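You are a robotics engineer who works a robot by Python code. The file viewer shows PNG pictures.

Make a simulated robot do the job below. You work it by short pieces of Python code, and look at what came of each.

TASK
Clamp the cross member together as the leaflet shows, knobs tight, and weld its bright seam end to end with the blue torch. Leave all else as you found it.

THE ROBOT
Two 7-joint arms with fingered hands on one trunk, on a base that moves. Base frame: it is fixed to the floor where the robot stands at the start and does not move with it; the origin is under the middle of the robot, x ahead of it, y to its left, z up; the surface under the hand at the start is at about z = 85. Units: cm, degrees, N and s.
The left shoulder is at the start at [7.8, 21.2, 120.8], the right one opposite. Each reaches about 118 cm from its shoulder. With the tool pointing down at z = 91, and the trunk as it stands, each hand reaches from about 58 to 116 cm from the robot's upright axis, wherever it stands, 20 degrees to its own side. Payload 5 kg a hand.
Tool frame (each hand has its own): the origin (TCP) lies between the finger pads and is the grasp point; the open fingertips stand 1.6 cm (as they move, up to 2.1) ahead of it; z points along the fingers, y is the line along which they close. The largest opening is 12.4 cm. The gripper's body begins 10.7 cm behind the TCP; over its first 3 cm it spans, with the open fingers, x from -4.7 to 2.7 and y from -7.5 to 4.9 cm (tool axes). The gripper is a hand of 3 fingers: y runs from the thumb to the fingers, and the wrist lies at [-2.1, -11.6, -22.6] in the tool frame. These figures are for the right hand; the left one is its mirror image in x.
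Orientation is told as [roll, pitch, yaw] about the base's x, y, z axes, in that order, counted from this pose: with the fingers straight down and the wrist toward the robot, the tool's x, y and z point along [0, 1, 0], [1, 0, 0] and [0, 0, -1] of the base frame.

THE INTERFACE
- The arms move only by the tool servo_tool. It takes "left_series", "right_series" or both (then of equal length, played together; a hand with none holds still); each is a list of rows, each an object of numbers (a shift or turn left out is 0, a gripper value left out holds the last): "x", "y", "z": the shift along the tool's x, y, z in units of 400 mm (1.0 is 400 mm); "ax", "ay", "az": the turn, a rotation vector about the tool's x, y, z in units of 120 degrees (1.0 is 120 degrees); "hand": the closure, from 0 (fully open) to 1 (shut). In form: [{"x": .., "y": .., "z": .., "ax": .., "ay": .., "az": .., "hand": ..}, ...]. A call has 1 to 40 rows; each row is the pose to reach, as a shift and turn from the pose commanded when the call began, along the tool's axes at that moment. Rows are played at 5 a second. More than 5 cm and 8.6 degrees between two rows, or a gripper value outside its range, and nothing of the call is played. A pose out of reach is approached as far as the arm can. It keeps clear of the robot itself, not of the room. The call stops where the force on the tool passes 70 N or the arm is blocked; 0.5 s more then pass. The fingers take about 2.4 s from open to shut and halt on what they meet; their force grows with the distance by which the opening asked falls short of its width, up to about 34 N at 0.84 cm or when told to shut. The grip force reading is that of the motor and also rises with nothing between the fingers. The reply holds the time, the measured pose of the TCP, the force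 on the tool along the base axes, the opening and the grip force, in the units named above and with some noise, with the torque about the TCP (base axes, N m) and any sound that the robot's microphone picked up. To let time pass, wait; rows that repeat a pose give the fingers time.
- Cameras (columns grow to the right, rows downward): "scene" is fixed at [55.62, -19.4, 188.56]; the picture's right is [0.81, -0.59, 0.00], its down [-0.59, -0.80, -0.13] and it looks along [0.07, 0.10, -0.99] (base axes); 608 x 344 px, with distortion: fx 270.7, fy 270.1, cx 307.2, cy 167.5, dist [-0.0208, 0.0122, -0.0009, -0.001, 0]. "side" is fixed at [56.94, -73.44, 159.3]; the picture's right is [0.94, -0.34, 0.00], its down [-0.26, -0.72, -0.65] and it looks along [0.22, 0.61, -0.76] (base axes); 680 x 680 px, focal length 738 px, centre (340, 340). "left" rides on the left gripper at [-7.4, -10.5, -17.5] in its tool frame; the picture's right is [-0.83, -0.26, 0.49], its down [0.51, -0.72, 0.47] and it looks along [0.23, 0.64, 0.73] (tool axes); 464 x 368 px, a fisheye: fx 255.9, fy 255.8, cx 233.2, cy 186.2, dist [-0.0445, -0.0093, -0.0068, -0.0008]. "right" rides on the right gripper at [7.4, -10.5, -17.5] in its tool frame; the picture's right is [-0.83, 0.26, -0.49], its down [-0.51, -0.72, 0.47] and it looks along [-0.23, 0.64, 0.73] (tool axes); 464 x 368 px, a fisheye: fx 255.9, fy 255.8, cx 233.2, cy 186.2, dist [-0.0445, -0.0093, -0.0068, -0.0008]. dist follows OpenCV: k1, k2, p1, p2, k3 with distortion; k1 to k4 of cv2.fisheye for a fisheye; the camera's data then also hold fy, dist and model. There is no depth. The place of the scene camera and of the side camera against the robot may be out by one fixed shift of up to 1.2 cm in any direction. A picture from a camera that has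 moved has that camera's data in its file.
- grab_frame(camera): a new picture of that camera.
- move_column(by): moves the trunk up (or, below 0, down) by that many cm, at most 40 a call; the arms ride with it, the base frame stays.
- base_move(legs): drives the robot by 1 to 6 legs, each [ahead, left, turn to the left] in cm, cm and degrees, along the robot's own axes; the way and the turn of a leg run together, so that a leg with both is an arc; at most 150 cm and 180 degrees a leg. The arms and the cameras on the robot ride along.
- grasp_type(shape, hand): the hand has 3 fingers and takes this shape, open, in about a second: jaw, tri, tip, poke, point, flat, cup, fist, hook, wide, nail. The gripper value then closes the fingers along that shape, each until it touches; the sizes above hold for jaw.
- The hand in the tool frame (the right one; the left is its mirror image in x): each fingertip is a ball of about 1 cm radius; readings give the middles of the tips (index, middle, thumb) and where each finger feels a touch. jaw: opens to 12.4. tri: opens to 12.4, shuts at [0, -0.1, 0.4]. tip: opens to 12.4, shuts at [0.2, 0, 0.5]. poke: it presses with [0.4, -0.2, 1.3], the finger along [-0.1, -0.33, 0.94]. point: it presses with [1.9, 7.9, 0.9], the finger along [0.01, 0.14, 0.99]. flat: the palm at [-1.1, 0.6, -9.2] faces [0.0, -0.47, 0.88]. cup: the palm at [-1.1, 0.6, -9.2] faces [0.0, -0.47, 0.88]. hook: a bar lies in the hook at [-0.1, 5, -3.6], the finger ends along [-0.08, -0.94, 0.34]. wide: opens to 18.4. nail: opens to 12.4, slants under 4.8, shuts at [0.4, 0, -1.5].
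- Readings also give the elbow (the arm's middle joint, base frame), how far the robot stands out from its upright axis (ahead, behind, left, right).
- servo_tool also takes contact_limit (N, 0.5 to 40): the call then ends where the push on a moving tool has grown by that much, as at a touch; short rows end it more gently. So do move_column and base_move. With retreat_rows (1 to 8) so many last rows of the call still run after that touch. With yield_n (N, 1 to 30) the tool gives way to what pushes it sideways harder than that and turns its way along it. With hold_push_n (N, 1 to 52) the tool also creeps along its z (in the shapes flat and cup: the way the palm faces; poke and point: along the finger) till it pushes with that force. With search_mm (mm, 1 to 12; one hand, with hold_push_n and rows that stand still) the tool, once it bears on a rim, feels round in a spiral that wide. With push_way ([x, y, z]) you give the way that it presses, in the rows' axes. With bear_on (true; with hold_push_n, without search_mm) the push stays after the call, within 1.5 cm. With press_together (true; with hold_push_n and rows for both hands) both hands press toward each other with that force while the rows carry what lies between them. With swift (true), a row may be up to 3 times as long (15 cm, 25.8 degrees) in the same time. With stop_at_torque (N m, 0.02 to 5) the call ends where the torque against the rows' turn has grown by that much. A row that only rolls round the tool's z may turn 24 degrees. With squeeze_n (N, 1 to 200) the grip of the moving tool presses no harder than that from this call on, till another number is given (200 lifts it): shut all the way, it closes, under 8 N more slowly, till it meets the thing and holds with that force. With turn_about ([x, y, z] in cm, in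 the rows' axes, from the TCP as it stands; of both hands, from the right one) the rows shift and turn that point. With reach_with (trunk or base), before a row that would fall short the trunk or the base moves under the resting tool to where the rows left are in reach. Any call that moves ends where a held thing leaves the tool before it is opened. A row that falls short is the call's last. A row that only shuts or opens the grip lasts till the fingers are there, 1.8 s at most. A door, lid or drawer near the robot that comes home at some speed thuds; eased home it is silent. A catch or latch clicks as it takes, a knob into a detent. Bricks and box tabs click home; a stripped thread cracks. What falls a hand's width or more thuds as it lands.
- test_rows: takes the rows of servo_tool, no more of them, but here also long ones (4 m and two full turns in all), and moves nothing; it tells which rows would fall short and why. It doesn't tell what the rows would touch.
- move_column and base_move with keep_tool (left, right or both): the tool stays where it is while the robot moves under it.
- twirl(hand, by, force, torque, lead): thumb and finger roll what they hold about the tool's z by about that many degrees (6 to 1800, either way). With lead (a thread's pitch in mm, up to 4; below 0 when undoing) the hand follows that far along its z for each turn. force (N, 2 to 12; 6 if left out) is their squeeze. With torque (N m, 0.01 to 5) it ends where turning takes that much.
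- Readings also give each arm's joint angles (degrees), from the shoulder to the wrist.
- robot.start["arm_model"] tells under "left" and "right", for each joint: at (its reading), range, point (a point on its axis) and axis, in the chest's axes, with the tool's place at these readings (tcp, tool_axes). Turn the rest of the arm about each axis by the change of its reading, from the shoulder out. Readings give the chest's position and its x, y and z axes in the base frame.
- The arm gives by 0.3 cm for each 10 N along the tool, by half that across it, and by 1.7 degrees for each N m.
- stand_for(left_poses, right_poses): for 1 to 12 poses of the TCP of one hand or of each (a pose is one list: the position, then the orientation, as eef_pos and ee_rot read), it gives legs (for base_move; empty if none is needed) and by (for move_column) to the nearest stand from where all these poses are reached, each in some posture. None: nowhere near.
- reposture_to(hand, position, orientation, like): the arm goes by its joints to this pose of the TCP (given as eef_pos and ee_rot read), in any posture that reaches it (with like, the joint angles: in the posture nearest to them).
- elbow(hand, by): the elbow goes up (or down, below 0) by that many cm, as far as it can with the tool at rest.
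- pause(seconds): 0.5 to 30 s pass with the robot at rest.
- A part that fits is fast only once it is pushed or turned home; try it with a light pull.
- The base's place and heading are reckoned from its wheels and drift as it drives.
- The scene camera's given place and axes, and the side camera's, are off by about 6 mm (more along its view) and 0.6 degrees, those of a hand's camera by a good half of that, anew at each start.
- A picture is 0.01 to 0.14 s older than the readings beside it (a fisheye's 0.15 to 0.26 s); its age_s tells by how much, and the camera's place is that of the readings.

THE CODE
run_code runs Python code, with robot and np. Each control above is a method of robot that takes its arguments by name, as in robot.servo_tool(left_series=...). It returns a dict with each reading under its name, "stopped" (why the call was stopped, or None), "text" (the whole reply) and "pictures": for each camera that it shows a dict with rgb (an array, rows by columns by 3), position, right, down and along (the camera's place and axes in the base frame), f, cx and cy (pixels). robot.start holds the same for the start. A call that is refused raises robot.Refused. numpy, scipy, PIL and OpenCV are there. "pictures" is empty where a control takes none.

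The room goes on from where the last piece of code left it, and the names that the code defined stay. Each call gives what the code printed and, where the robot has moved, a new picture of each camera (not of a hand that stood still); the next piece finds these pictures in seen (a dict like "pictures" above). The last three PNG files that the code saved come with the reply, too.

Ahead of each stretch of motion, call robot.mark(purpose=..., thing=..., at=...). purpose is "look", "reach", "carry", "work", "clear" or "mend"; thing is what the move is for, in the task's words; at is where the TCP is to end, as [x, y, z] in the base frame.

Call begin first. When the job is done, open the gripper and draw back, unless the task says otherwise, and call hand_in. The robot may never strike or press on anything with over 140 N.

Request:
begin()

```text
The code runs in /workdir/runs/start0.
clock: 0.0
left_eef_pos: [71.1, -2.57, 98.07]
left_ee_rot: [0.0, 0.0, 0.0]
left_wrist_force: [1.3, -0.7, 0.3]
left_ft_torque: [-0.02, -0.05, 0.0]
left_gripper_width: 12.36
left_grasp_force: 0.1
left_shape: jaw
left_fingertips: [[-0.89, 7.04, 0.4], [1.59, 7.06, 0.51], [0.01, -7.2, 0.14]]
left_joint angles: [78.0, 12.9, -41.1, 114.1, 18.8, -113.4, 47.4]
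left_elbow: [44.98, 29.53, 91.97]
right_eef_pos: [45.03, -48.77, 102.84]
right_ee_rot: [0.0, 0.0, 0.0]
right_wrist_force: [0.3, -0.7, -0.7]
right_ft_torque: [0.01, -0.06, -0.01]
right_gripper_width: 12.35
right_grasp_force: 0.1
right_shape: jaw
right_fingertips: [[0.89, 7.05, 0.42], [-1.51, 7.17, 0.48], [0.03, -7.21, 0.21]]
right_joint angles: [37.4, 146.6, -43.0, 138.5, 34.9, -2.0, 92.9]
right_elbow: [5.32, -49.31, 159.48]
trunk travel left (down, up): [-40.3, 16.0]
robot x, y, heading: [0.26, -0.07, -0.3]
stands out: [80.7, 27.0, 37.9, 59.3]
chest position: [6.07, 0.08, 121.81]
chest axes: [[0.8705, 0.0, -0.4921], [0.0, 1.0, 0.0], [0.4921, 0.0, 0.8705]]
at 0 s; pictures: scene, right, left, side
```

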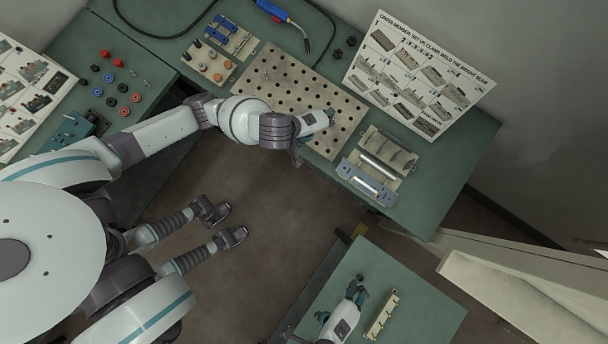

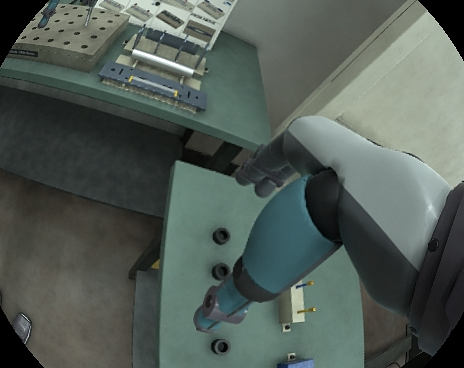

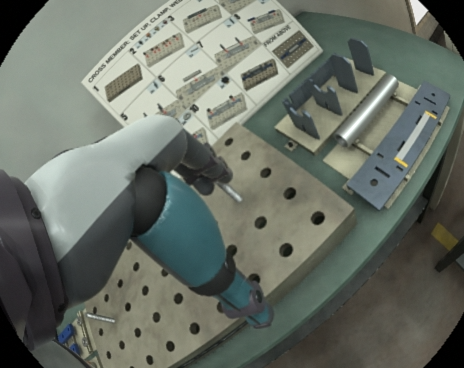

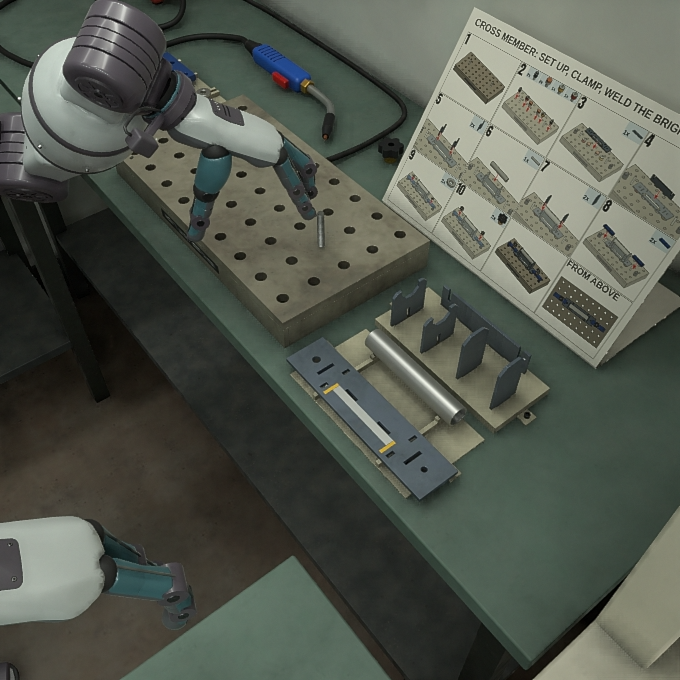

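```python
from PIL import Image
import cv2, os
print(robot.start.keys())
P=robot.start['pictures']
for k,v in P.items():
    print(k,{a:(b if a!='rgb' else b.shape) for a,b in v.items()})
def crop(p,box,s,name):
    im=Image.fromarray(p['rgb'] if isinstance(p,dict) else p).crop(box)
    im=im.resize((int(im.width*s),int(im.height*s)),Image.LANCZOS); im.save(name); return im
crop(P['side'],(380,0,680,370),4,'a.png')
crop(P['scene'],(330,0,510,150),7,'b.png')
crop(P['left'],(70,0,340,160),5,'c.png')
print(robot.start['text'])
print(robot.start['arm_model'])
print(os.getcwd())
```

```text
dict_keys(['stopped', 'text', 'clock', 'left_eef_pos', 'left_ee_rot', 'left_wrist_force', 'left_ft_torque', 'left_gripper_width', 'left_grasp_force', 'left_shape', 'left_fingertips', 'left_joint angles', 'left_elbow', 'right_eef_pos', 'right_ee_rot', 'right_wrist_force', 'right_ft_torque', 'right_gripper_width', 'right_grasp_force', 'right_shape', 'right_fingertips', 'right_joint angles', 'right_elbow', 'trunk travel left (down, up)', 'robot x, y, heading', 'stands out', 'chest position', 'chest axes', 'pictures', 'arm_model'])
scene {'position': array([ 55.62, -19.4 , 188.56]), 'right': array([ 0.8052, -0.593 ,  0.    ]), 'down': array([-0.5883, -0.7988, -0.1262]), 'along': array([ 0.0748,  0.1016, -0.992 ]), 'f': 270.7, 'cx': 307.2, 'cy': 167.5, 'fy': 270.1, 'dist': array([-0.0208,  0.0122, -0.0009, -0.001 ,  0.    ]), 'model': 'radial', 'age_s': 0.079, 'rgb': (344, 608, 3)}
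right {'position': array([ 34.53, -41.37, 120.18]), 'right': array([ 0.261 , -0.8308,  0.4916]), 'down': array([-0.7223, -0.5059, -0.4714]), 'along': array([ 0.6404, -0.232 , -0.7322]), 'f': 255.9, 'cx': 233.2, 'cy': 186.2, 'fy': 255.8, 'dist': array([-0.0445, -0.0093, -0.0068, -0.0008]), 'model': 'fisheye', 'age_s': 0.221, 'rgb': (368, 464, 3)}
left {'position': array([ 60.84, -10.02, 115.51]), 'right': array([-0.2622, -0.8295, -0.4931]), 'down': array([-0.7221,  0.5076, -0.47  ]), 'along': array([ 0.6402,  0.2328, -0.732 ]), 'f': 255.9, 'cx': 233.2, 'cy': 186.2, 'fy': 255.8, 'dist': array([-0.0445, -0.0093, -0.0068, -0.0008]), 'model': 'fisheye', 'age_s': 0.203, 'rgb': (368, 464, 3)}
side {'position': array([ 56.94, -73.44, 159.3 ]), 'right': array([ 0.9412, -0.3378,  0.    ]), 'down': array([-0.2573, -0.7169, -0.6479]), 'along': array([ 0.2189,  0.6099, -0.7617]), 'f': 738.5, 'cx': 340.0, 'cy': 340.0, 'age_s': 0.078, 'rgb': (680, 680, 3)}
clock: 0.0
left_eef_pos: [71.1, -2.57, 98.07]
left_ee_rot: [0.0, 0.0, 0.0]
left_wrist_force: [1.3, -0.7, 0.3]
left_ft_torque: [-0.02, -0.05, 0.0]
left_gripper_width: 12.36
left_grasp_force: 0.1
left_shape: jaw
left_fingertips: [[-0.89, 7.04, 0.4], [1.59, 7.06, 0.51], [0.01, -7.2, 0.14]]
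left_joint angles: [78.0, 12.9, -41.1, 114.1, 18.8, -113.4, 47.4]
left_elbow: [44.98, 29.53, 91.97]
right_eef_pos: [45.03, -48.77, 102.84]
right_ee_rot: [0.0, 0.0, 0.0]
right_wrist_force: [0.3, -0.7, -0.7]
right_ft_torque: [0.01, -0.06, -0.01]
right_gripper_width: 12.35
right_grasp_force: 0.1
right_shape: jaw
right_fingertips: [[0.89, 7.05, 0.42], [-1.51, 7.17, 0.48], [0.03, -7.21, 0.21]]
right_joint angles: [37.4, 146.6, -43.0, 138.5, 34.9, -2.0, 92.9]
right_elbow: [5.32, -49.31, 159.48]
trunk travel left (down, up): [-40.3, 16.0]
robot x, y, heading: [0.26, -0.07, -0.3]
stands out: [80.7, 27.0, 37.9, 59.3]
chest position: [6.07, 0.08, 121.81]
chest axes: [[0.8705, 0.0, -0.4921], [0.0, 1.0, 0.0], [0.4921, 0.0, 0.8705]]
{'left': {'at': [78.01, 12.88, -41.1, 114.08, 18.81, -113.39, 47.45], 'range': [[-66.0, 170.0], [-23.0, 147.0], [-147.0, 147.0], [2.0, 144.0], [-164.0, 164.0], [-115.0, 115.0], [-172.0, 172.0]], 'point': [[2.0, 12.79, 0.0], [2.0, 21.17, 0.0], [15.68, 24.37, -2.91], [48.69, 29.54, -7.15], [50.63, 19.78, 3.5], [47.17, -0.52, 25.36], [52.21, -0.52, 23.16]], 'axis': [[0.0, -1.0, 0.0], [0.2078, 0.0, 0.9782], [-0.9536, -0.2229, 0.2026], [0.0277, -0.7346, -0.6779], [0.1153, 0.676, -0.7278], [-0.2939, -0.6767, -0.675], [-0.9167, -0.0005, 0.3997]], 'slides': [False, False, False, False, False, False, False], 'tcp': [68.34, -2.65, 11.41], 'tool_axes': [[-0.0007, 1.0, -0.0003], [0.8708, 0.0008, 0.4916], [0.4916, 0.0001, -0.8708]]}, 'right': {'at': [37.39, 146.59, -42.97, 138.48, 34.86, -2.03, 92.86], 'range': [[-66.0, 170.0], [-23.0, 147.0], [-147.0, 147.0], [2.0, 144.0], [-164.0, 164.0], [-115.0, 115.0], [-172.0, 172.0]], 'point': [[2.0, -12.8, 0.0], [2.0, -21.17, 0.0], [-5.28, -29.08, 9.52], [-19.34, -49.56, 32.26], [-5.43, -51.9, 28.58], [22.07, -50.85, 16.57], [27.12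, -50.85, 14.38]], 'axis': [[0.0, -1.0, 0.0], [-0.7946, 0.0, -0.6072], [-0.5069, -0.5506, 0.6633], [0.297, 0.6108, 0.734], [0.9159, 0.0351, -0.3998], [0.398, 0.0491, 0.9161], [0.9172, -0.0003, -0.3985]], 'slides': [False, False, False, False, False, False, False], 'tcp': [43.26, -48.72, 2.65], 'tool_axes': [[0.0006, 1.0, 0.0005], [0.8702, -0.0007, 0.4927], [0.4927, 0.0001, -0.8702]]}}
/workdir/runs/start0
at 0 s; pictures: a.png, b.png, c.png
```

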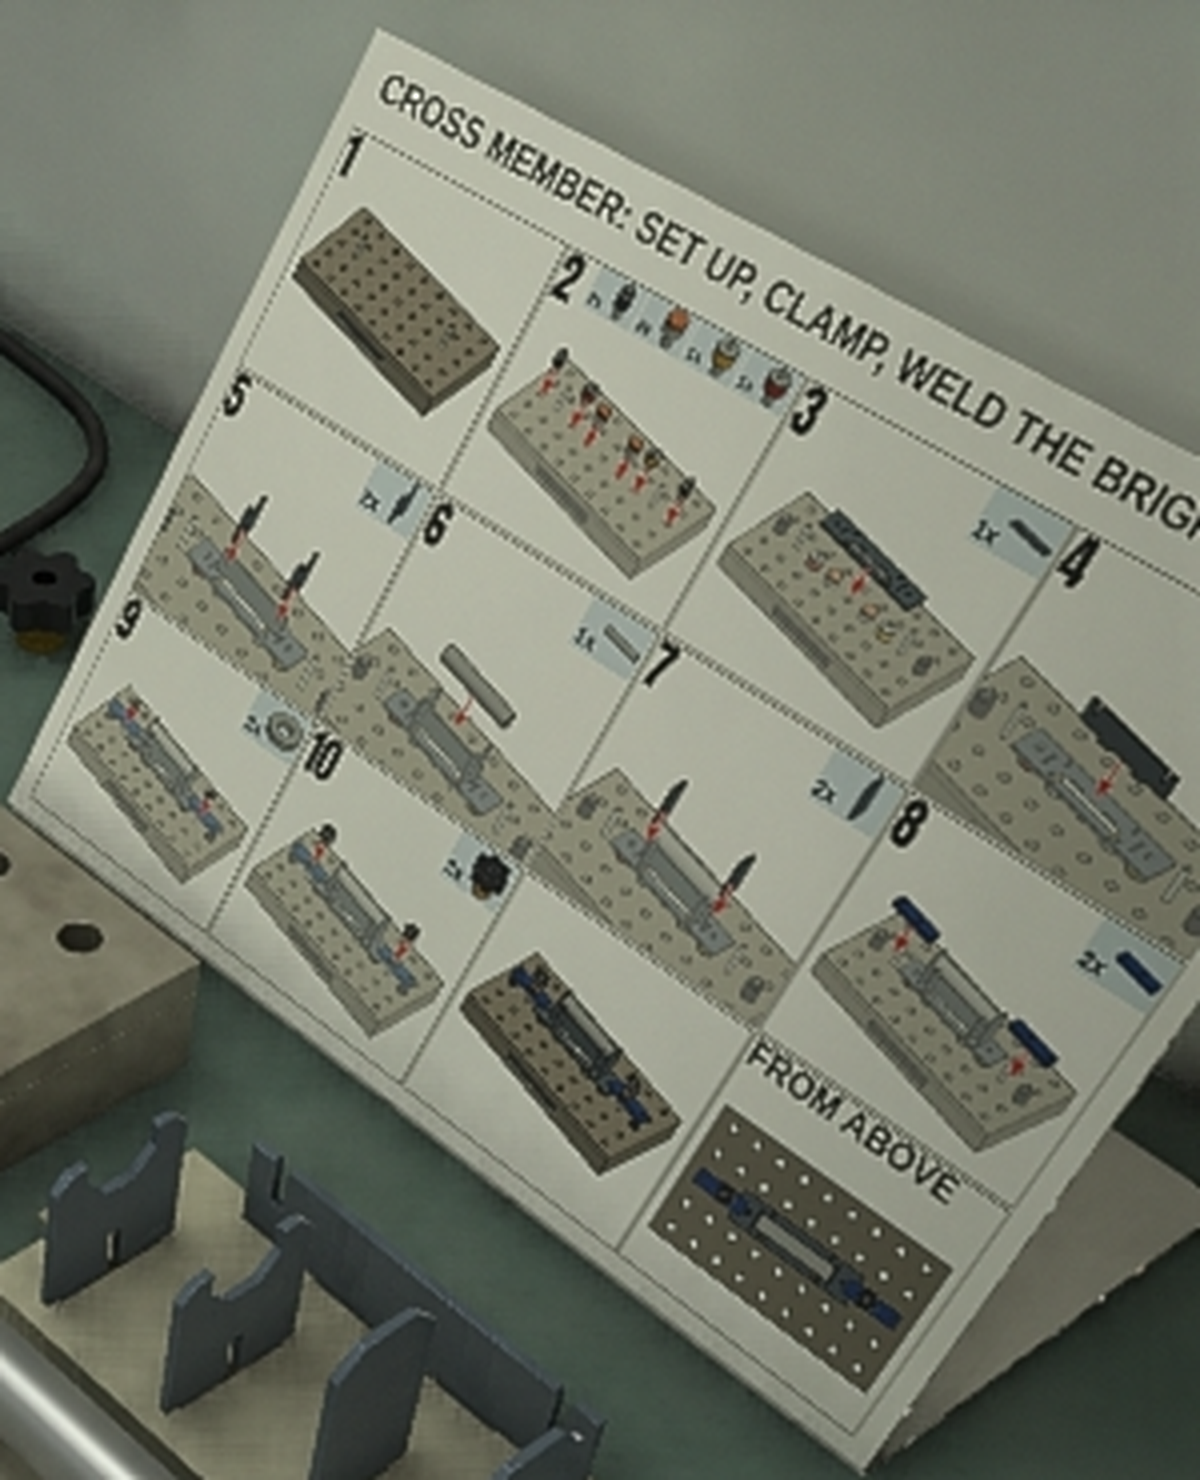

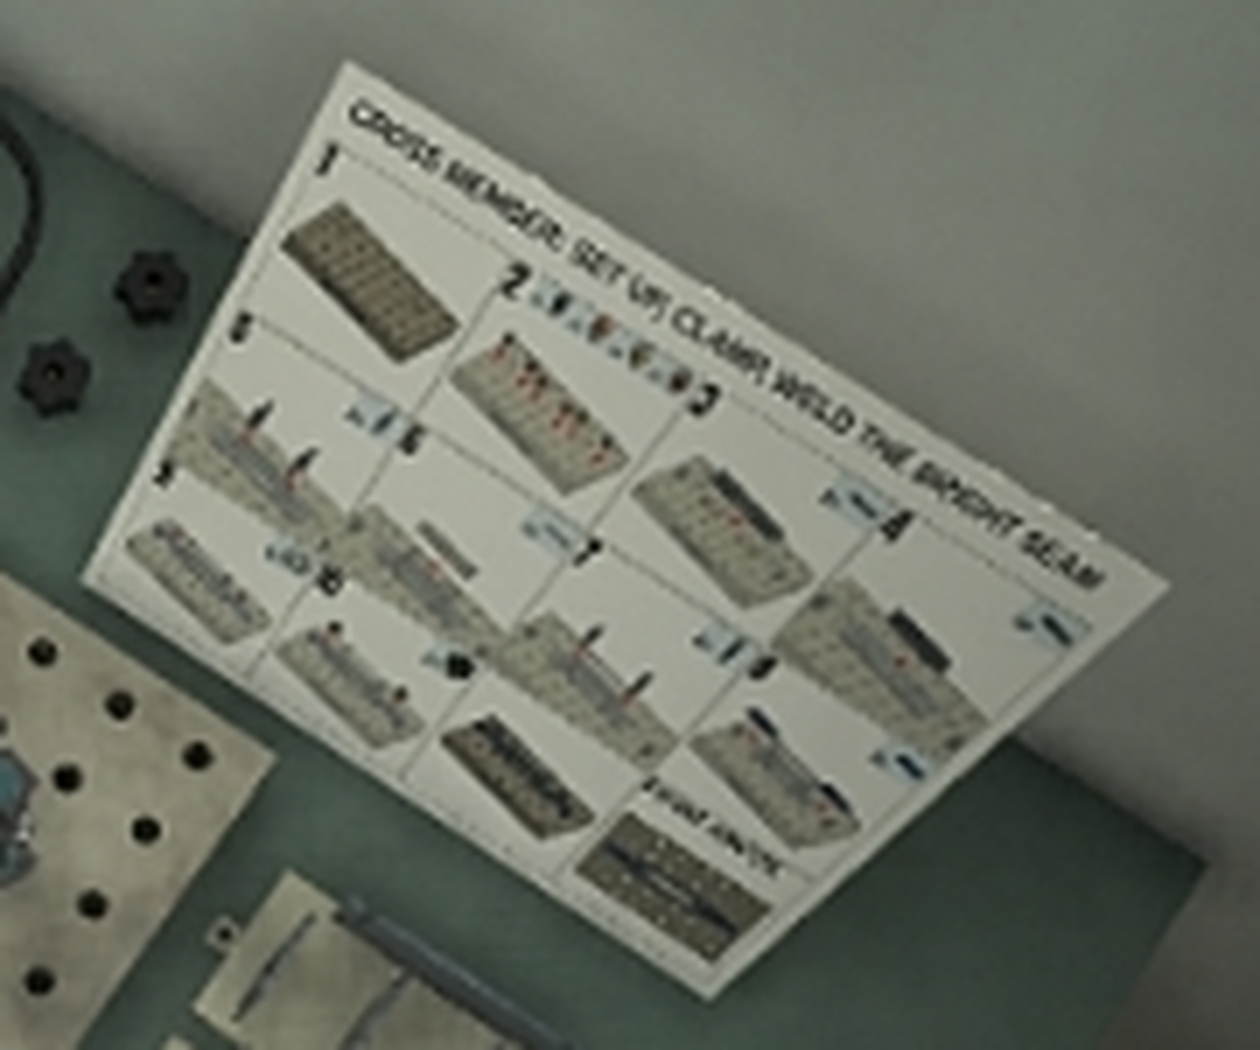

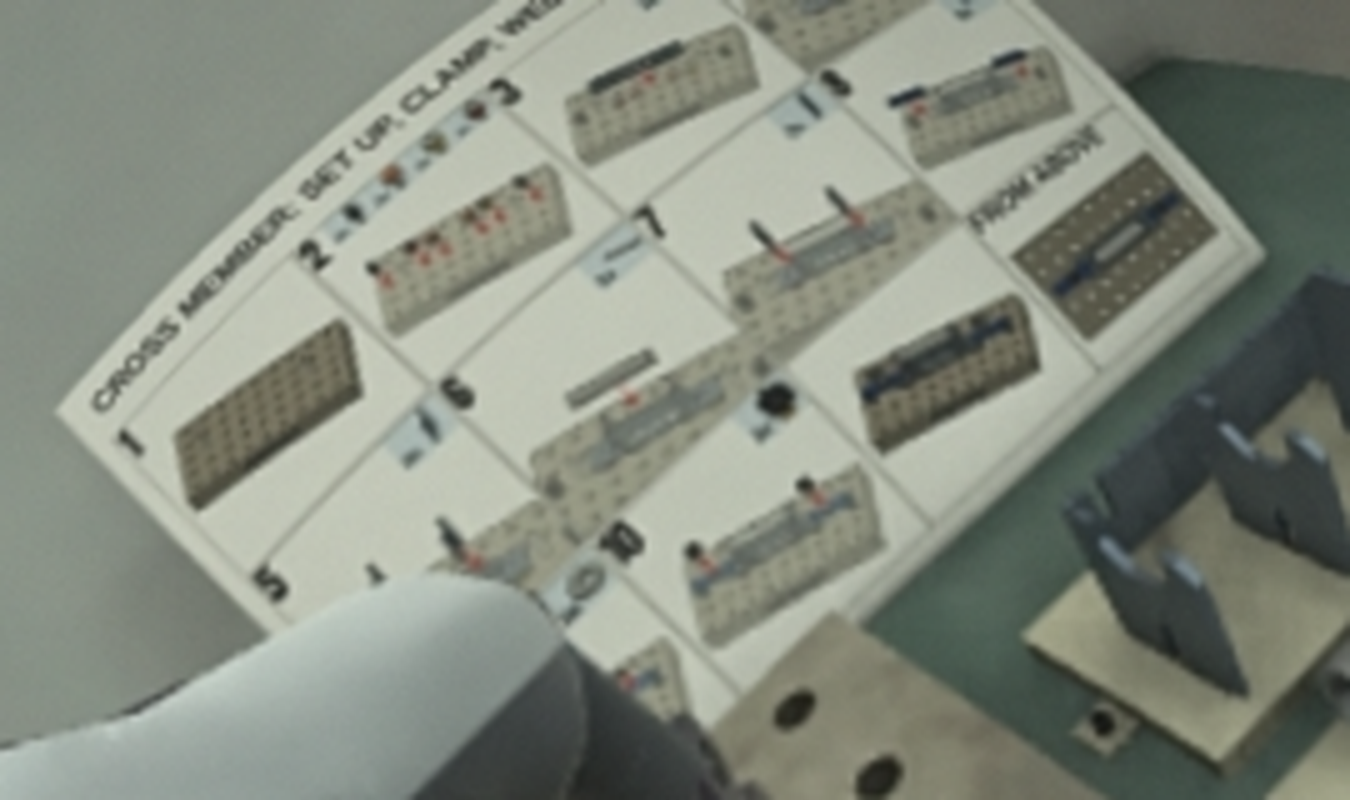

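```python
def grab(cam,n=1):
    acc=None
    for i in range(n):
        r=robot.grab_frame(camera=cam)
        p=r['pictures'][cam]
        acc=p['rgb'].astype(np.float32) if acc is None else acc+p['rgb']
    p=dict(p); p['rgb']=np.clip(acc/n+0.5,0,255).astype(np.uint8); p['cam']=cam
    return p
def proj(p,X):
    X=np.asarray(X,float); d=X-p['position']
    x=d@p['right']; y=d@p['down']; z=d@p['along']
    m=p.get('model'); fy=p.get('fy',p['f'])
    if m=='fisheye':
        r=np.hypot(x,y); th=np.arctan2(r,z); k=p['dist']
        td=th*(1+k[0]*th**2+k[1]*th**4+k[2]*th**6+k[3]*th**8)
        td=np.where(th>1.45,10,td)
        s=td/np.maximum(r,1e-9); u=x*s; v=y*s
    else:
        u=x/z; v=y/z
        if m=='radial':
            k1,k2,p1,p2,k3=p['dist']; r2=u*u+v*v; f=1+k1*r2+k2*r2**2+k3*r2**3
            u,v=u*f+2*p1*u*v+p2*(r2+2*u*u), v*f+p1*(r2+2*v*v)+2*p2*u*v
    return np.stack([p['cx']+p['f']*u,p['cy']+fy*v],-1)
def ray(p,uv):
    uv=np.asarray(uv,float); fy=p.get('fy',p['f'])
    u=(uv[...,0]-p['cx'])/p['f']; v=(uv[...,1]-p['cy'])/fy; m=p.get('model')
    if m=='fisheye':
        td=np.hypot(u,v); th=td.copy(); k=p['dist']
        for i in range(30): th=td/(1+k[0]*th**2+k[1]*th**4+k[2]*th**6+k[3]*th**8)
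        s=np.sin(th)/np.maximum(td,1e-9); d=np.stack([u*s,v*s,np.cos(th)],-1)
    else:
        x,y=u.copy(),v.copy()
        if m=='radial':
            k1,k2,p1,p2,k3=p['dist']
            for i in range(30):
                r2=x*x+y*y; f=1+k1*r2+k2*r2**2+k3*r2**3
                x,y=(u-2*p1*x*y-p2*(r2+2*x*x))/f,(v-p1*(r2+2*y*y)-2*p2*x*y)/f
        d=np.stack([x,y,np.ones_like(x)],-1)
    D=d@np.stack([p['right'],p['down'],p['along']])
    return D/np.linalg.norm(D,axis=-1,keepdims=True)
def onz(p,uv,z):
    d=ray(p,uv); t=(z-p['position'][2])/d[...,2]
    return p['position']+d*t[...,None]
def tri(obs):
    A=np.zeros((3,3));b=np.zeros(3)
    for p,uv in obs:
        d=ray(p,uv); M=np.eye(3)-np.outer(d,d); A+=M; b+=M@p['position']
    X=np.linalg.solve(A,b)
    return X,[np.round(proj(p,X)-np.array(uv),1) for p,uv in obs]
S0=grab('side',16); C0=grab('scene',16); L0=grab('left',12); R0=grab('right',12)
def quad(p,pts,W,H,name=None):
    M=cv2.getPerspectiveTransform(np.float32(pts),np.float32([[0,0],[W,0],[W,H],[0,H]]))
    im=cv2.warpPerspective(p['rgb'],M,(W,H),flags=cv2.INTER_LANCZOS4)
    if name: Image.fromarray(im).save(name)
    return im
crop(S0,(270,260,570,520),4.5,'a.png')
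crop(C0,(160,0,380,130),6.5,'b.png')
crop(C0,(0,0,608,344),2.6,'c.png')
```

```text
at 0 s; pictures: a.png, b.png, c.png
```

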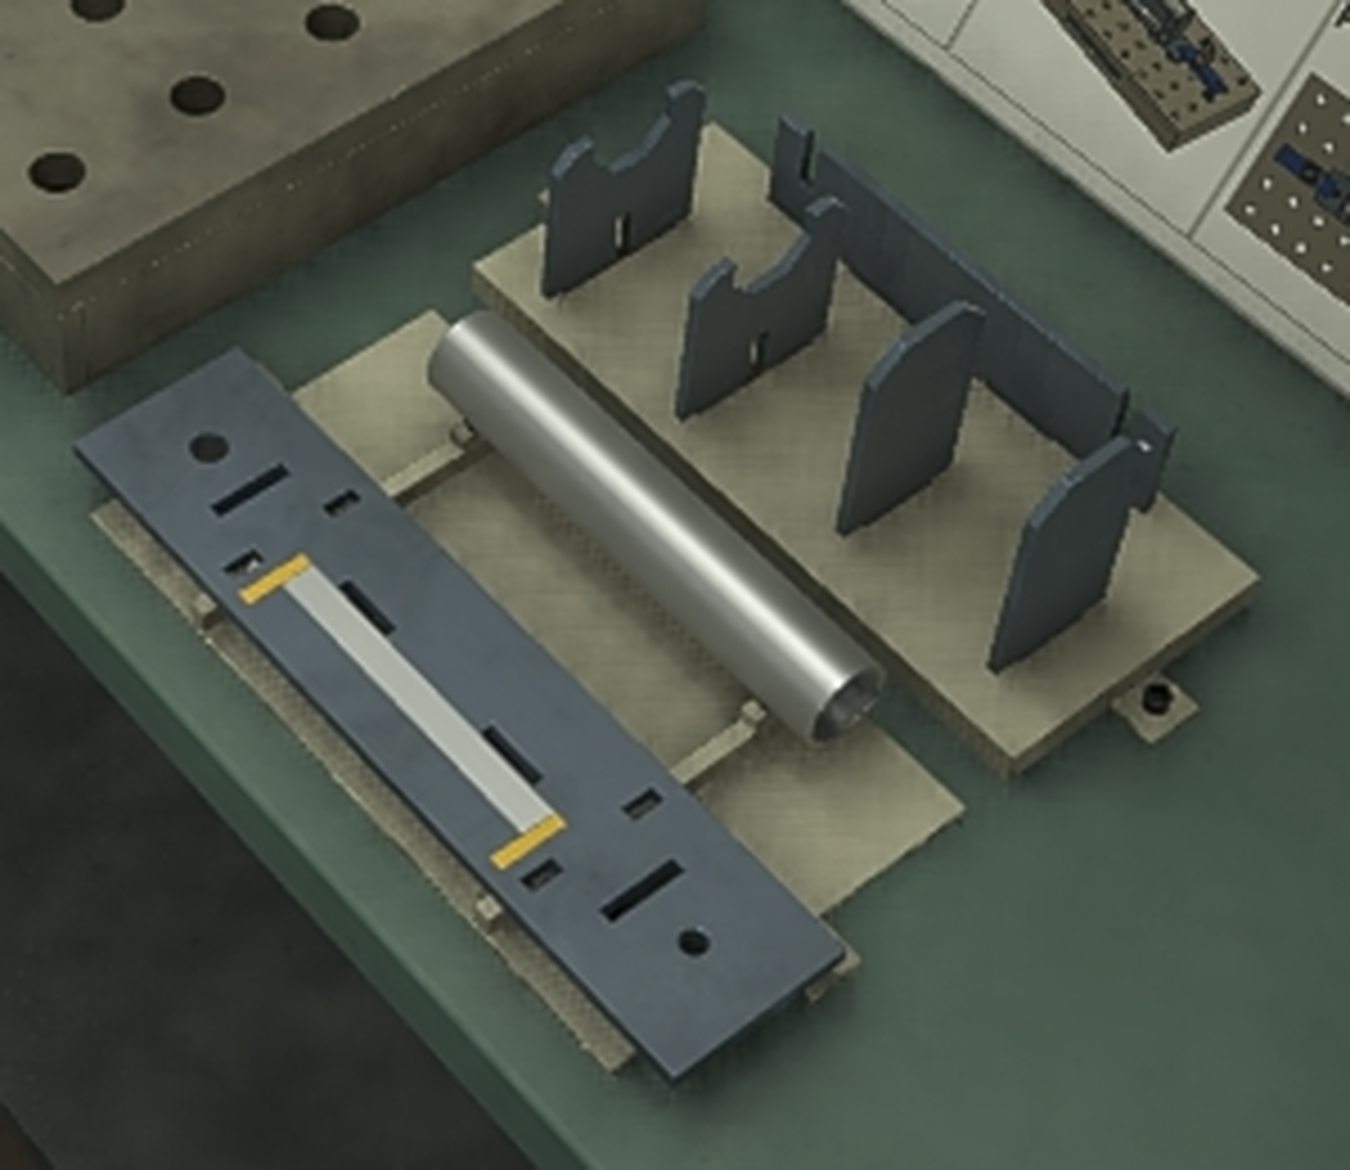

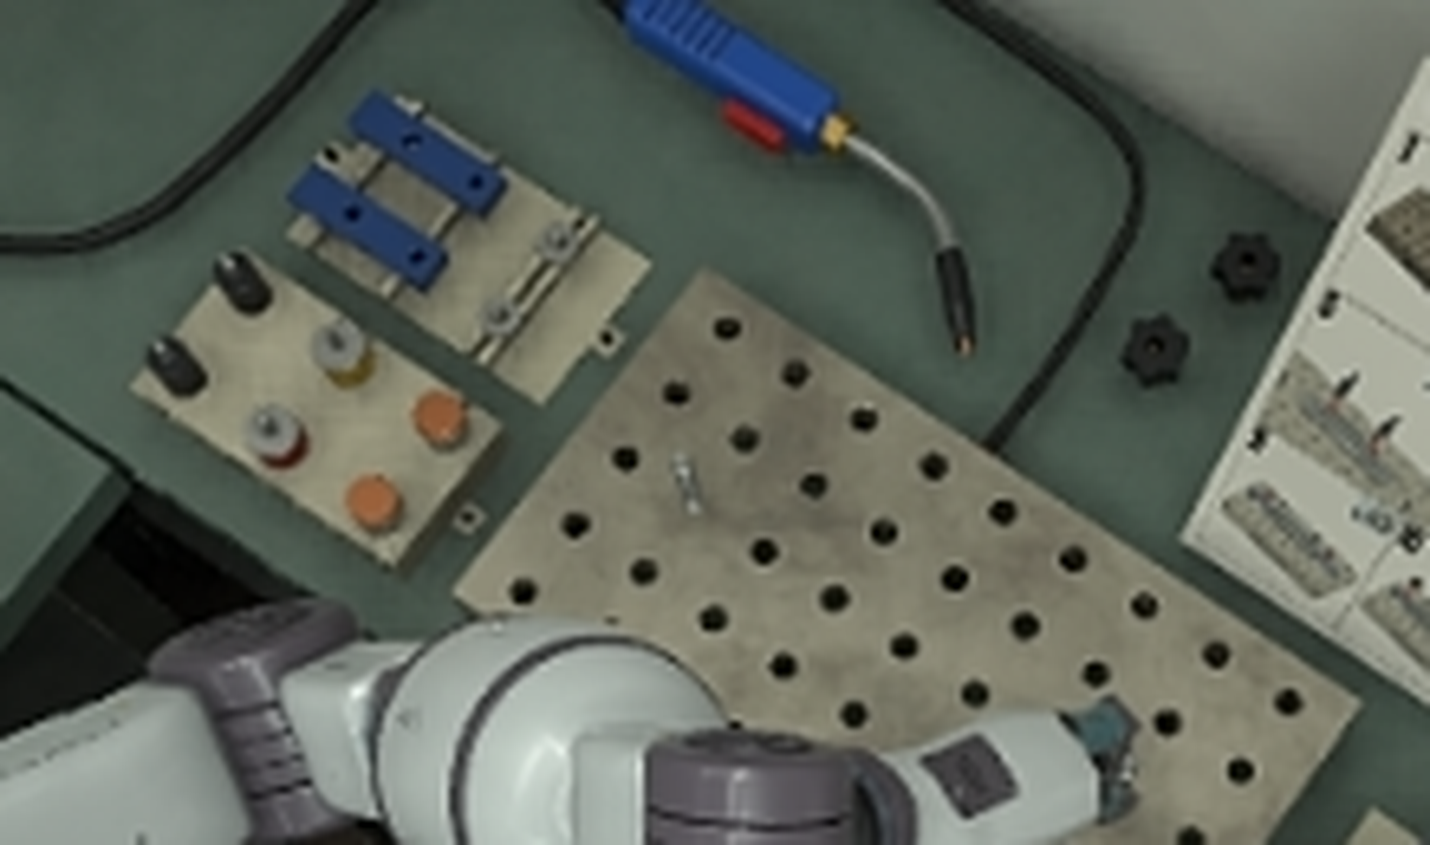

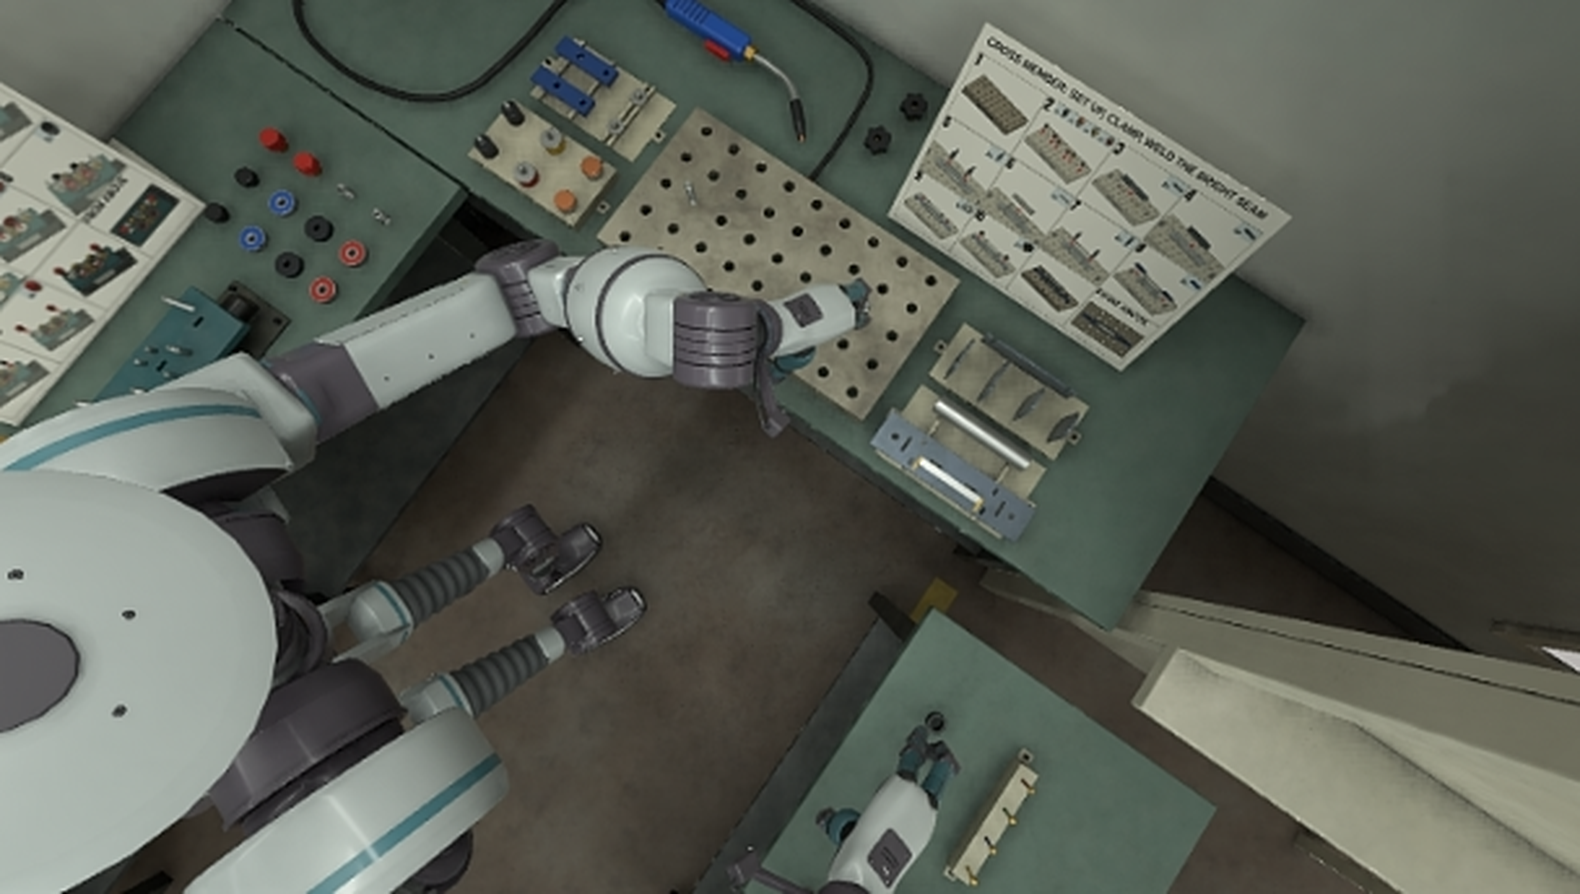

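```python
# leaflet corners in side: TL, BL, BR known; TR from geometry
TL,r=tri([(S0,(380+378/4-.5,30/4-.5)),(C0,(330+347/7-.5,62/7-.5))]);print(TL,r)
BL,r=tri([(S0,(380+8/4-.5,803/4-.5)),(C0,(330+80/7-.5,580/7-.5))]);print(BL,r)
BR,r=tri([(S0,(380+865/4-.5,1472/4-.5)),(C0,(330+710/7-.5,1000/7-.5))]);print(BR,r)
def plane(p,O,U,V,W,H,name=None):
    a,b=np.meshgrid((np.arange(W)+.5)/W,(np.arange(H)+.5)/H)
    X=O+a[...,None]*U+b[...,None]*V
    uv=proj(p,X).astype(np.float32)
    im=cv2.remap(p['rgb'],uv[...,0],uv[...,1],cv2.INTER_LANCZOS4)
    if name: Image.fromarray(im).save(name)
    return im
U=BR-BL;V=BL-TL;print(np.linalg.norm(U),np.linalg.norm(V))
im=plane(S0,TL,U,V,1700,int(1700*np.linalg.norm(V)/np.linalg.norm(U)),'a.png')
im=plane(S0,TL+U*.24+V*.08,U*.52,V*.33,1700,int(1700*.33/.52*np.linalg.norm(V)/np.linalg.norm(U)),'b.png')
im=plane(S0,TL+U*.48+V*.66,U*.52,V*.33,1700,int(1700*.33/.52*np.linalg.norm(V)/np.linalg.norm(U)),'c.png')
```

```text
[108.89935193  15.57528958 111.48125719] [array([ 2.3, -1.2]), array([-1. ,  0.7])]
[94.52023818 11.01247059 85.08106812] [array([ 2. , -0.8]), array([-0.7,  0.5])]
[107.8764202  -29.45354615  85.19924846] [array([ 3. , -1.1]), array([-1. ,  0.4])]
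42.6133790743893 30.4063844052605
at 0 s; pictures: a.png, b.png, c.png
```

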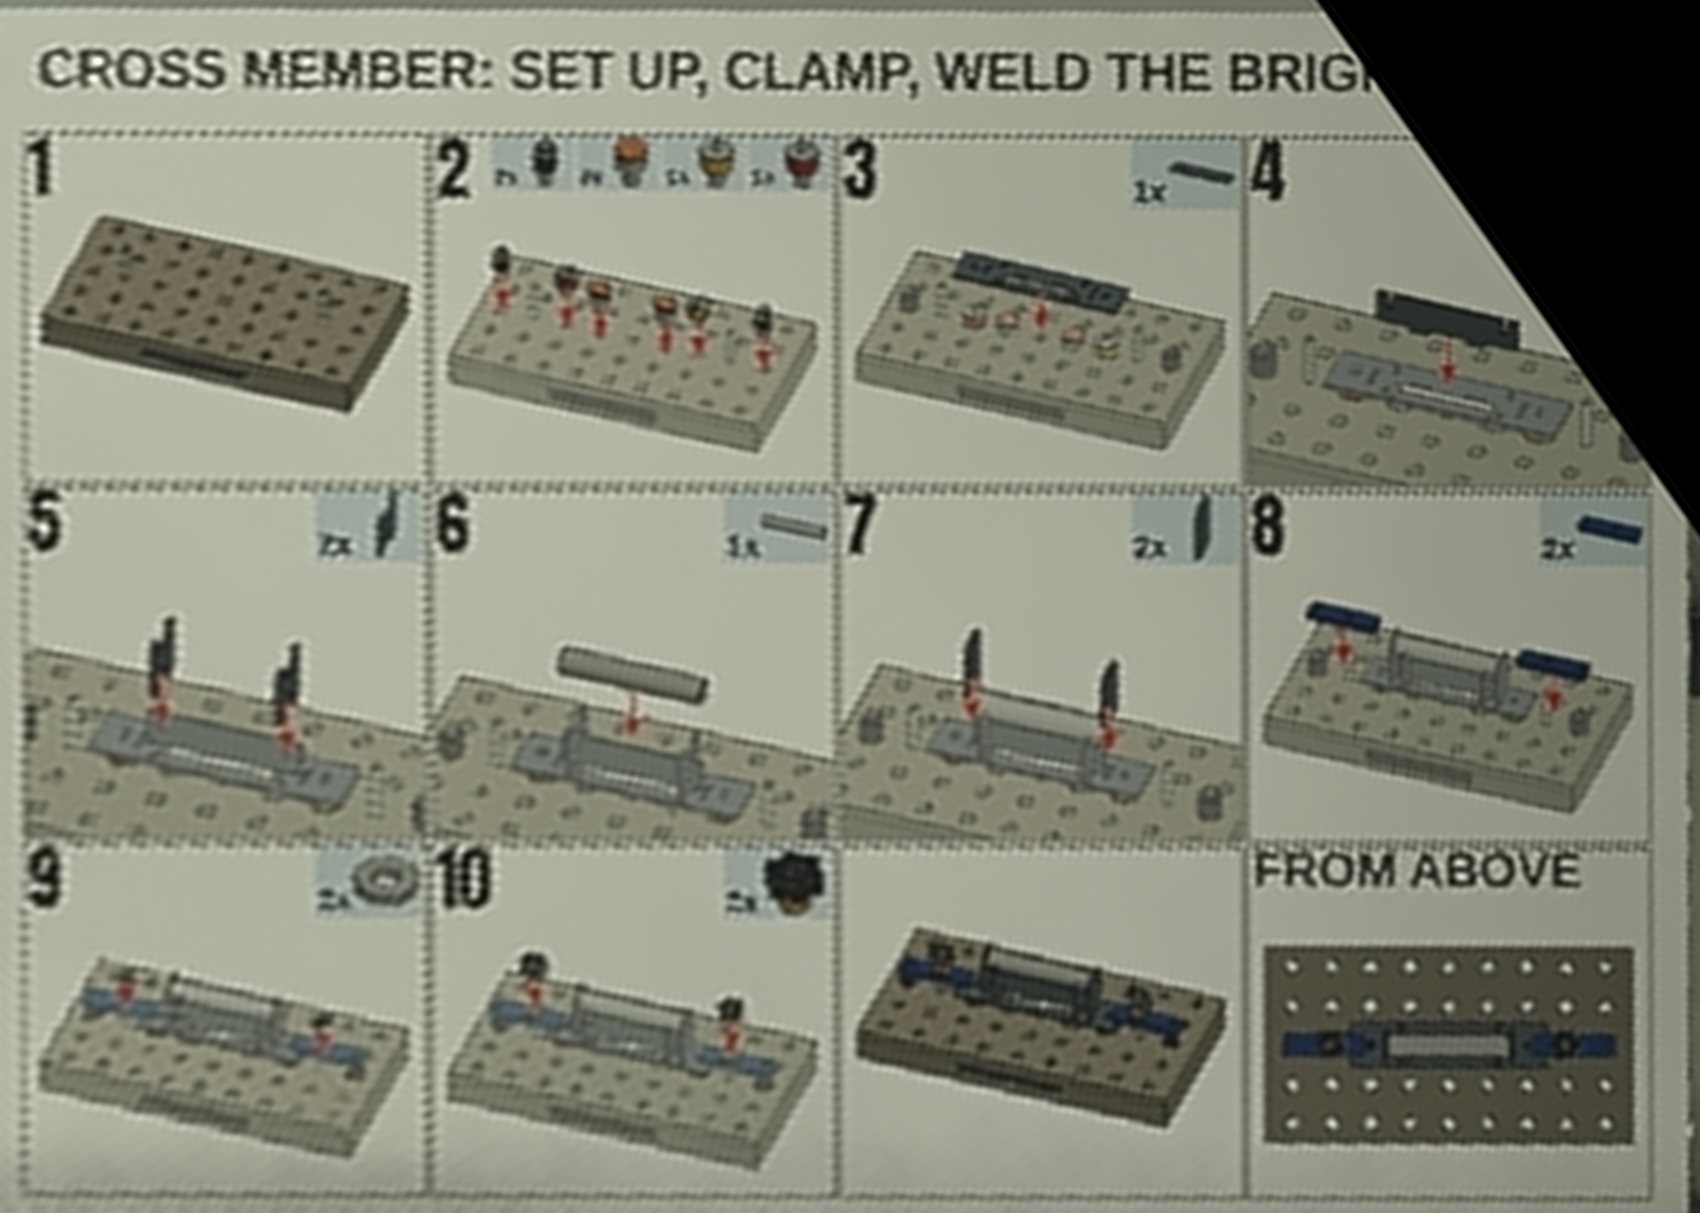

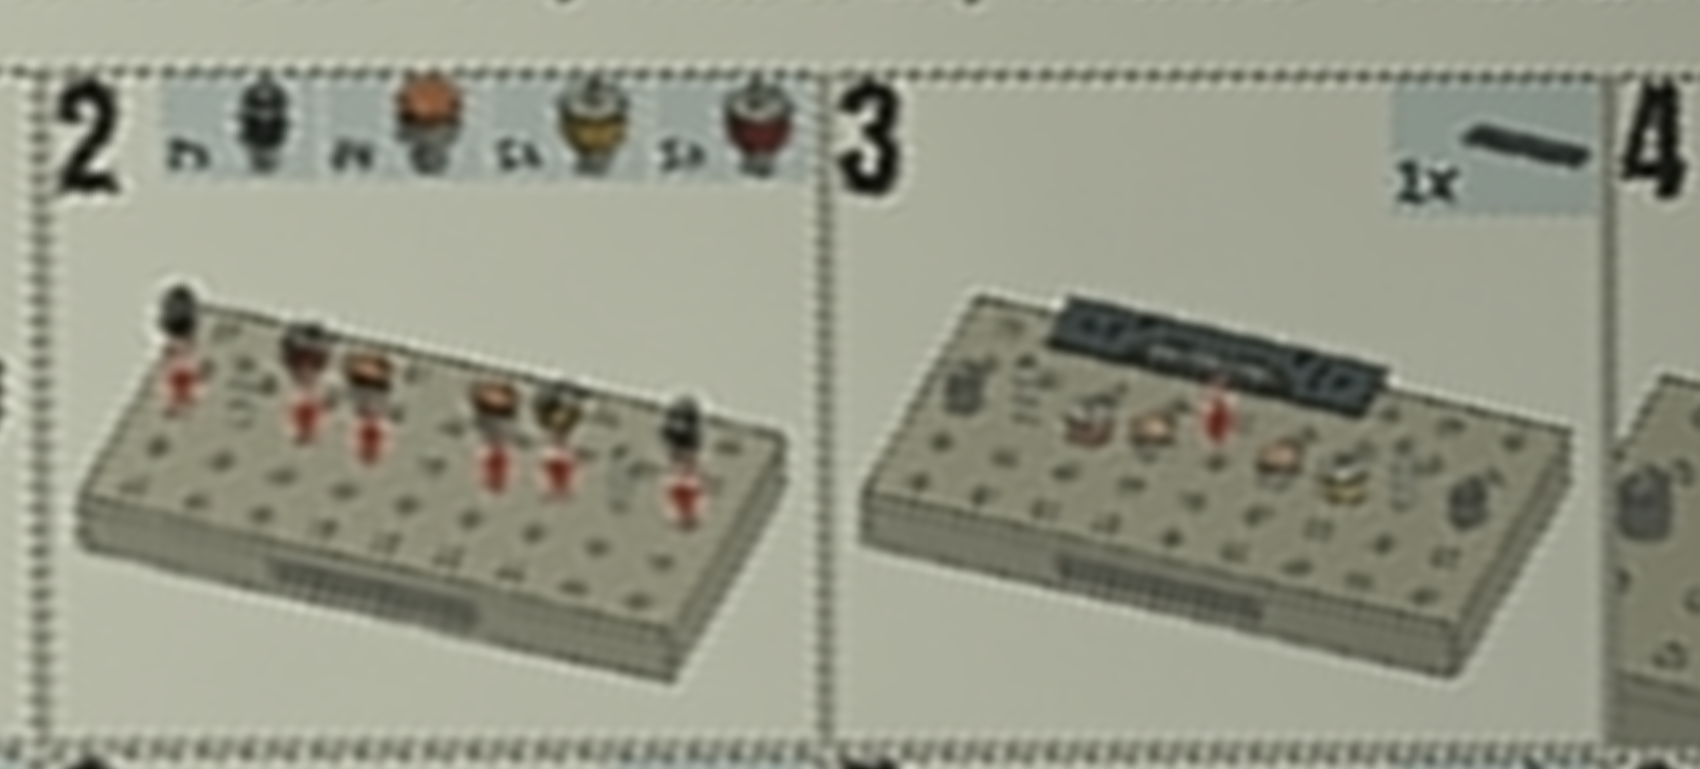

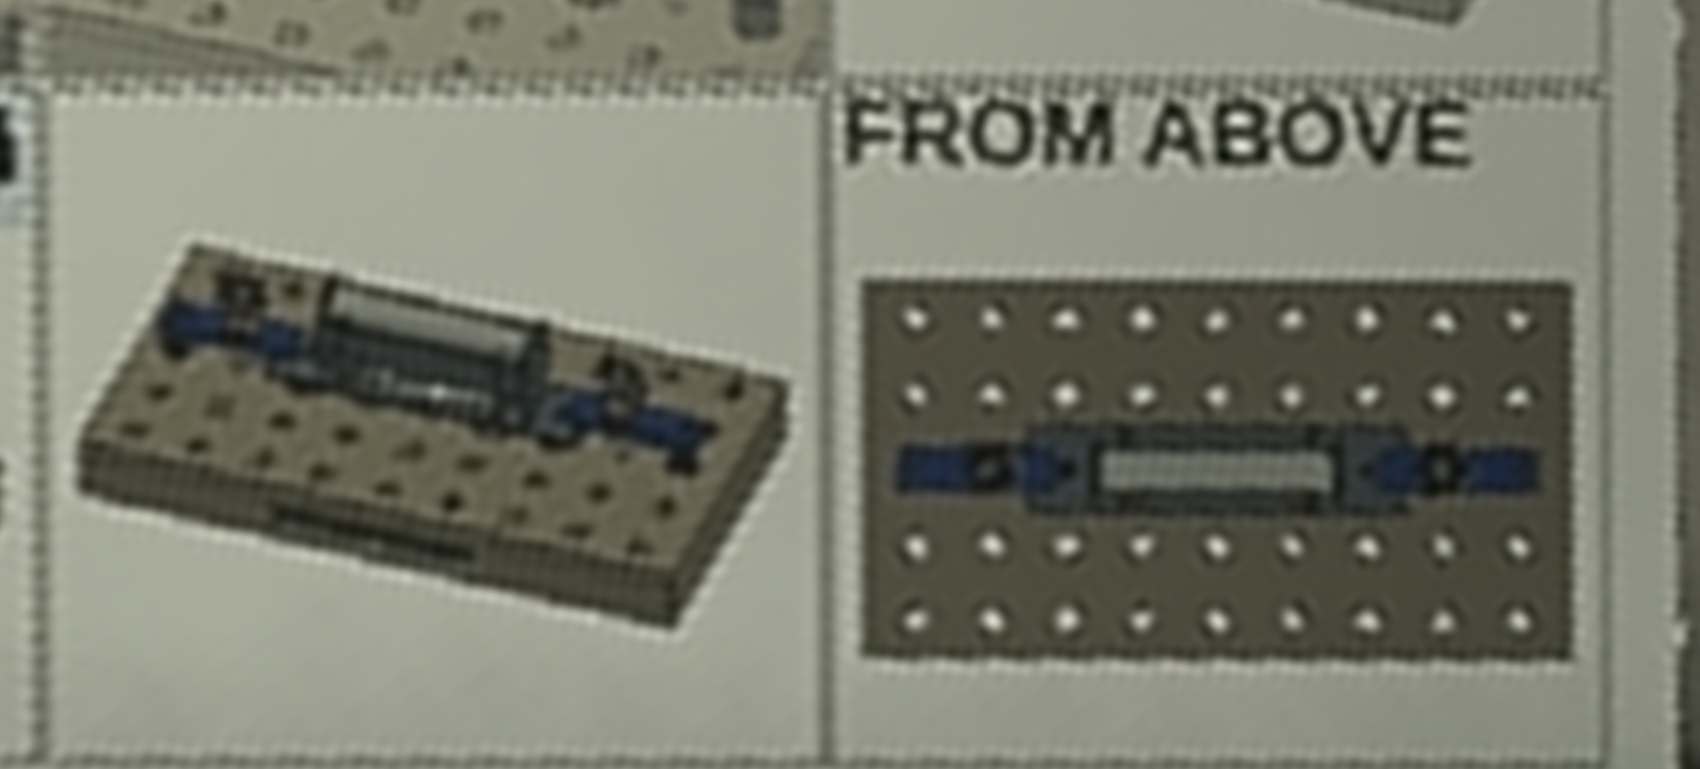

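```python
def show(p,box,s,name,pts=None,step=10,gain=1.0):
    x0,y0,x1,y1=box
    rgb=p['rgb'] if isinstance(p,dict) else p
    M=np.float32([[1/s,0,x0-0.5+0.5/s],[0,1/s,y0-0.5+0.5/s]])
    im=cv2.warpAffine(rgb,M,(int((x1-x0)*s),int((y1-y0)*s)),flags=cv2.INTER_CUBIC|cv2.WARP_INVERSE_MAP)
    im=np.clip(im.astype(float)*gain,0,255).astype(np.uint8).copy()
    f=lambda u,v:(int(round((u-x0+.5)*s-.5)),int(round((v-y0+.5)*s-.5)))
    if step:
        for u in range((x0//step+1)*step,x1,step):
            a=f(u,y0)[0]; cv2.line(im,(a,0),(a,8),(255,255,0),1); cv2.putText(im,str(u),(a-12,22),0,0.42,(255,255,0),1)
        for v in range((y0//step+1)*step,y1,step):
            a=f(x0,v)[1]; cv2.line(im,(0,a),(8,a),(255,255,0),1); cv2.putText(im,str(v),(10,a+4),0,0.42,(255,255,0),1)
    if pts is not None:
        for q in np.reshape(pts,(-1,2)):
            if np.all(np.abs(q)<5000): cv2.drawMarker(im,f(*q),(255,0,255),cv2.MARKER_CROSS,7,1)
    Image.fromarray(im).save(name)
    return im
def blobs(p,amin,amax,th=0.55,k=25):
    g=cv2.cvtColor(p['rgb'],cv2.COLOR_RGB2GRAY).astype(np.float32)
    bg=cv2.medianBlur(g.astype(np.uint8),k).astype(np.float32)+1
    r=g/bg
    n,lab,st,c=cv2.connectedComponentsWithStats((r<th).astype(np.uint8))
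    out=[]
    for i in range(1,n):
        if amin<=st[i,4]<=amax and st[i,4]/(st[i,2]*st[i,3])>0.55:
            m=cv2.dilate((lab==i).astype(np.uint8),np.ones((3,3)))>0
            lo=np.percentile(r[lab==i],60)
            w=np.clip((0.9-r)/(0.9-lo),0,1)*m; yy,xx=np.indices(r.shape)
            out.append([(w*xx).sum()/w.sum(),(w*yy).sum()/w.sum()])
    return np.array(out)
# scene-only first guess
h=lambda a,b:(160+a/6.5-.5,b/6.5-.5)
for z in (89,90,91):
    A=onz(C0,h(727,328),z);B=onz(C0,h(1288,702),z);D=onz(C0,h(523,591),z)
    print(z,A,B,D,np.linalg.norm(A-B)/8,np.linalg.norm(A-D)/4)
X,r=tri([(S0,(283,298)),(L0,(318,218))]);print(X,r)
show(S0,(100,80,440,350),4,'a.png',blobs(S0,20,150))
show(L0,(60,100,464,368),3.5,'b.png',blobs(L0,15,250))
show(R0,(0,0,260,150),5.5,'c.png',blobs(R0,8,150))
```

```text
89 [79.48894042 36.77421496 89.        ] [92.39433214 -1.99436944 89.        ] [60.0632524  30.31029601 89.        ] 5.107519382632582 5.118224808378594
90 [79.24919614 36.20999022 90.        ] [92.02496359 -2.16919498 90.        ] [60.01862351 29.81099614 90.        ] 5.056218464767651 5.0668163631357395
91 [79.00945186 35.64576548 91.        ] [91.65559505 -2.34402051 91.        ] [59.97399462 29.31169626 91.        ] 5.004917546902719 5.015407917892886
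[72.16732408 -9.78821657 91.20066781] [array([ 0.7, -0.6]), array([0.7, 0.8])]
at 0 s; pictures: a.png, b.png, c.png
```

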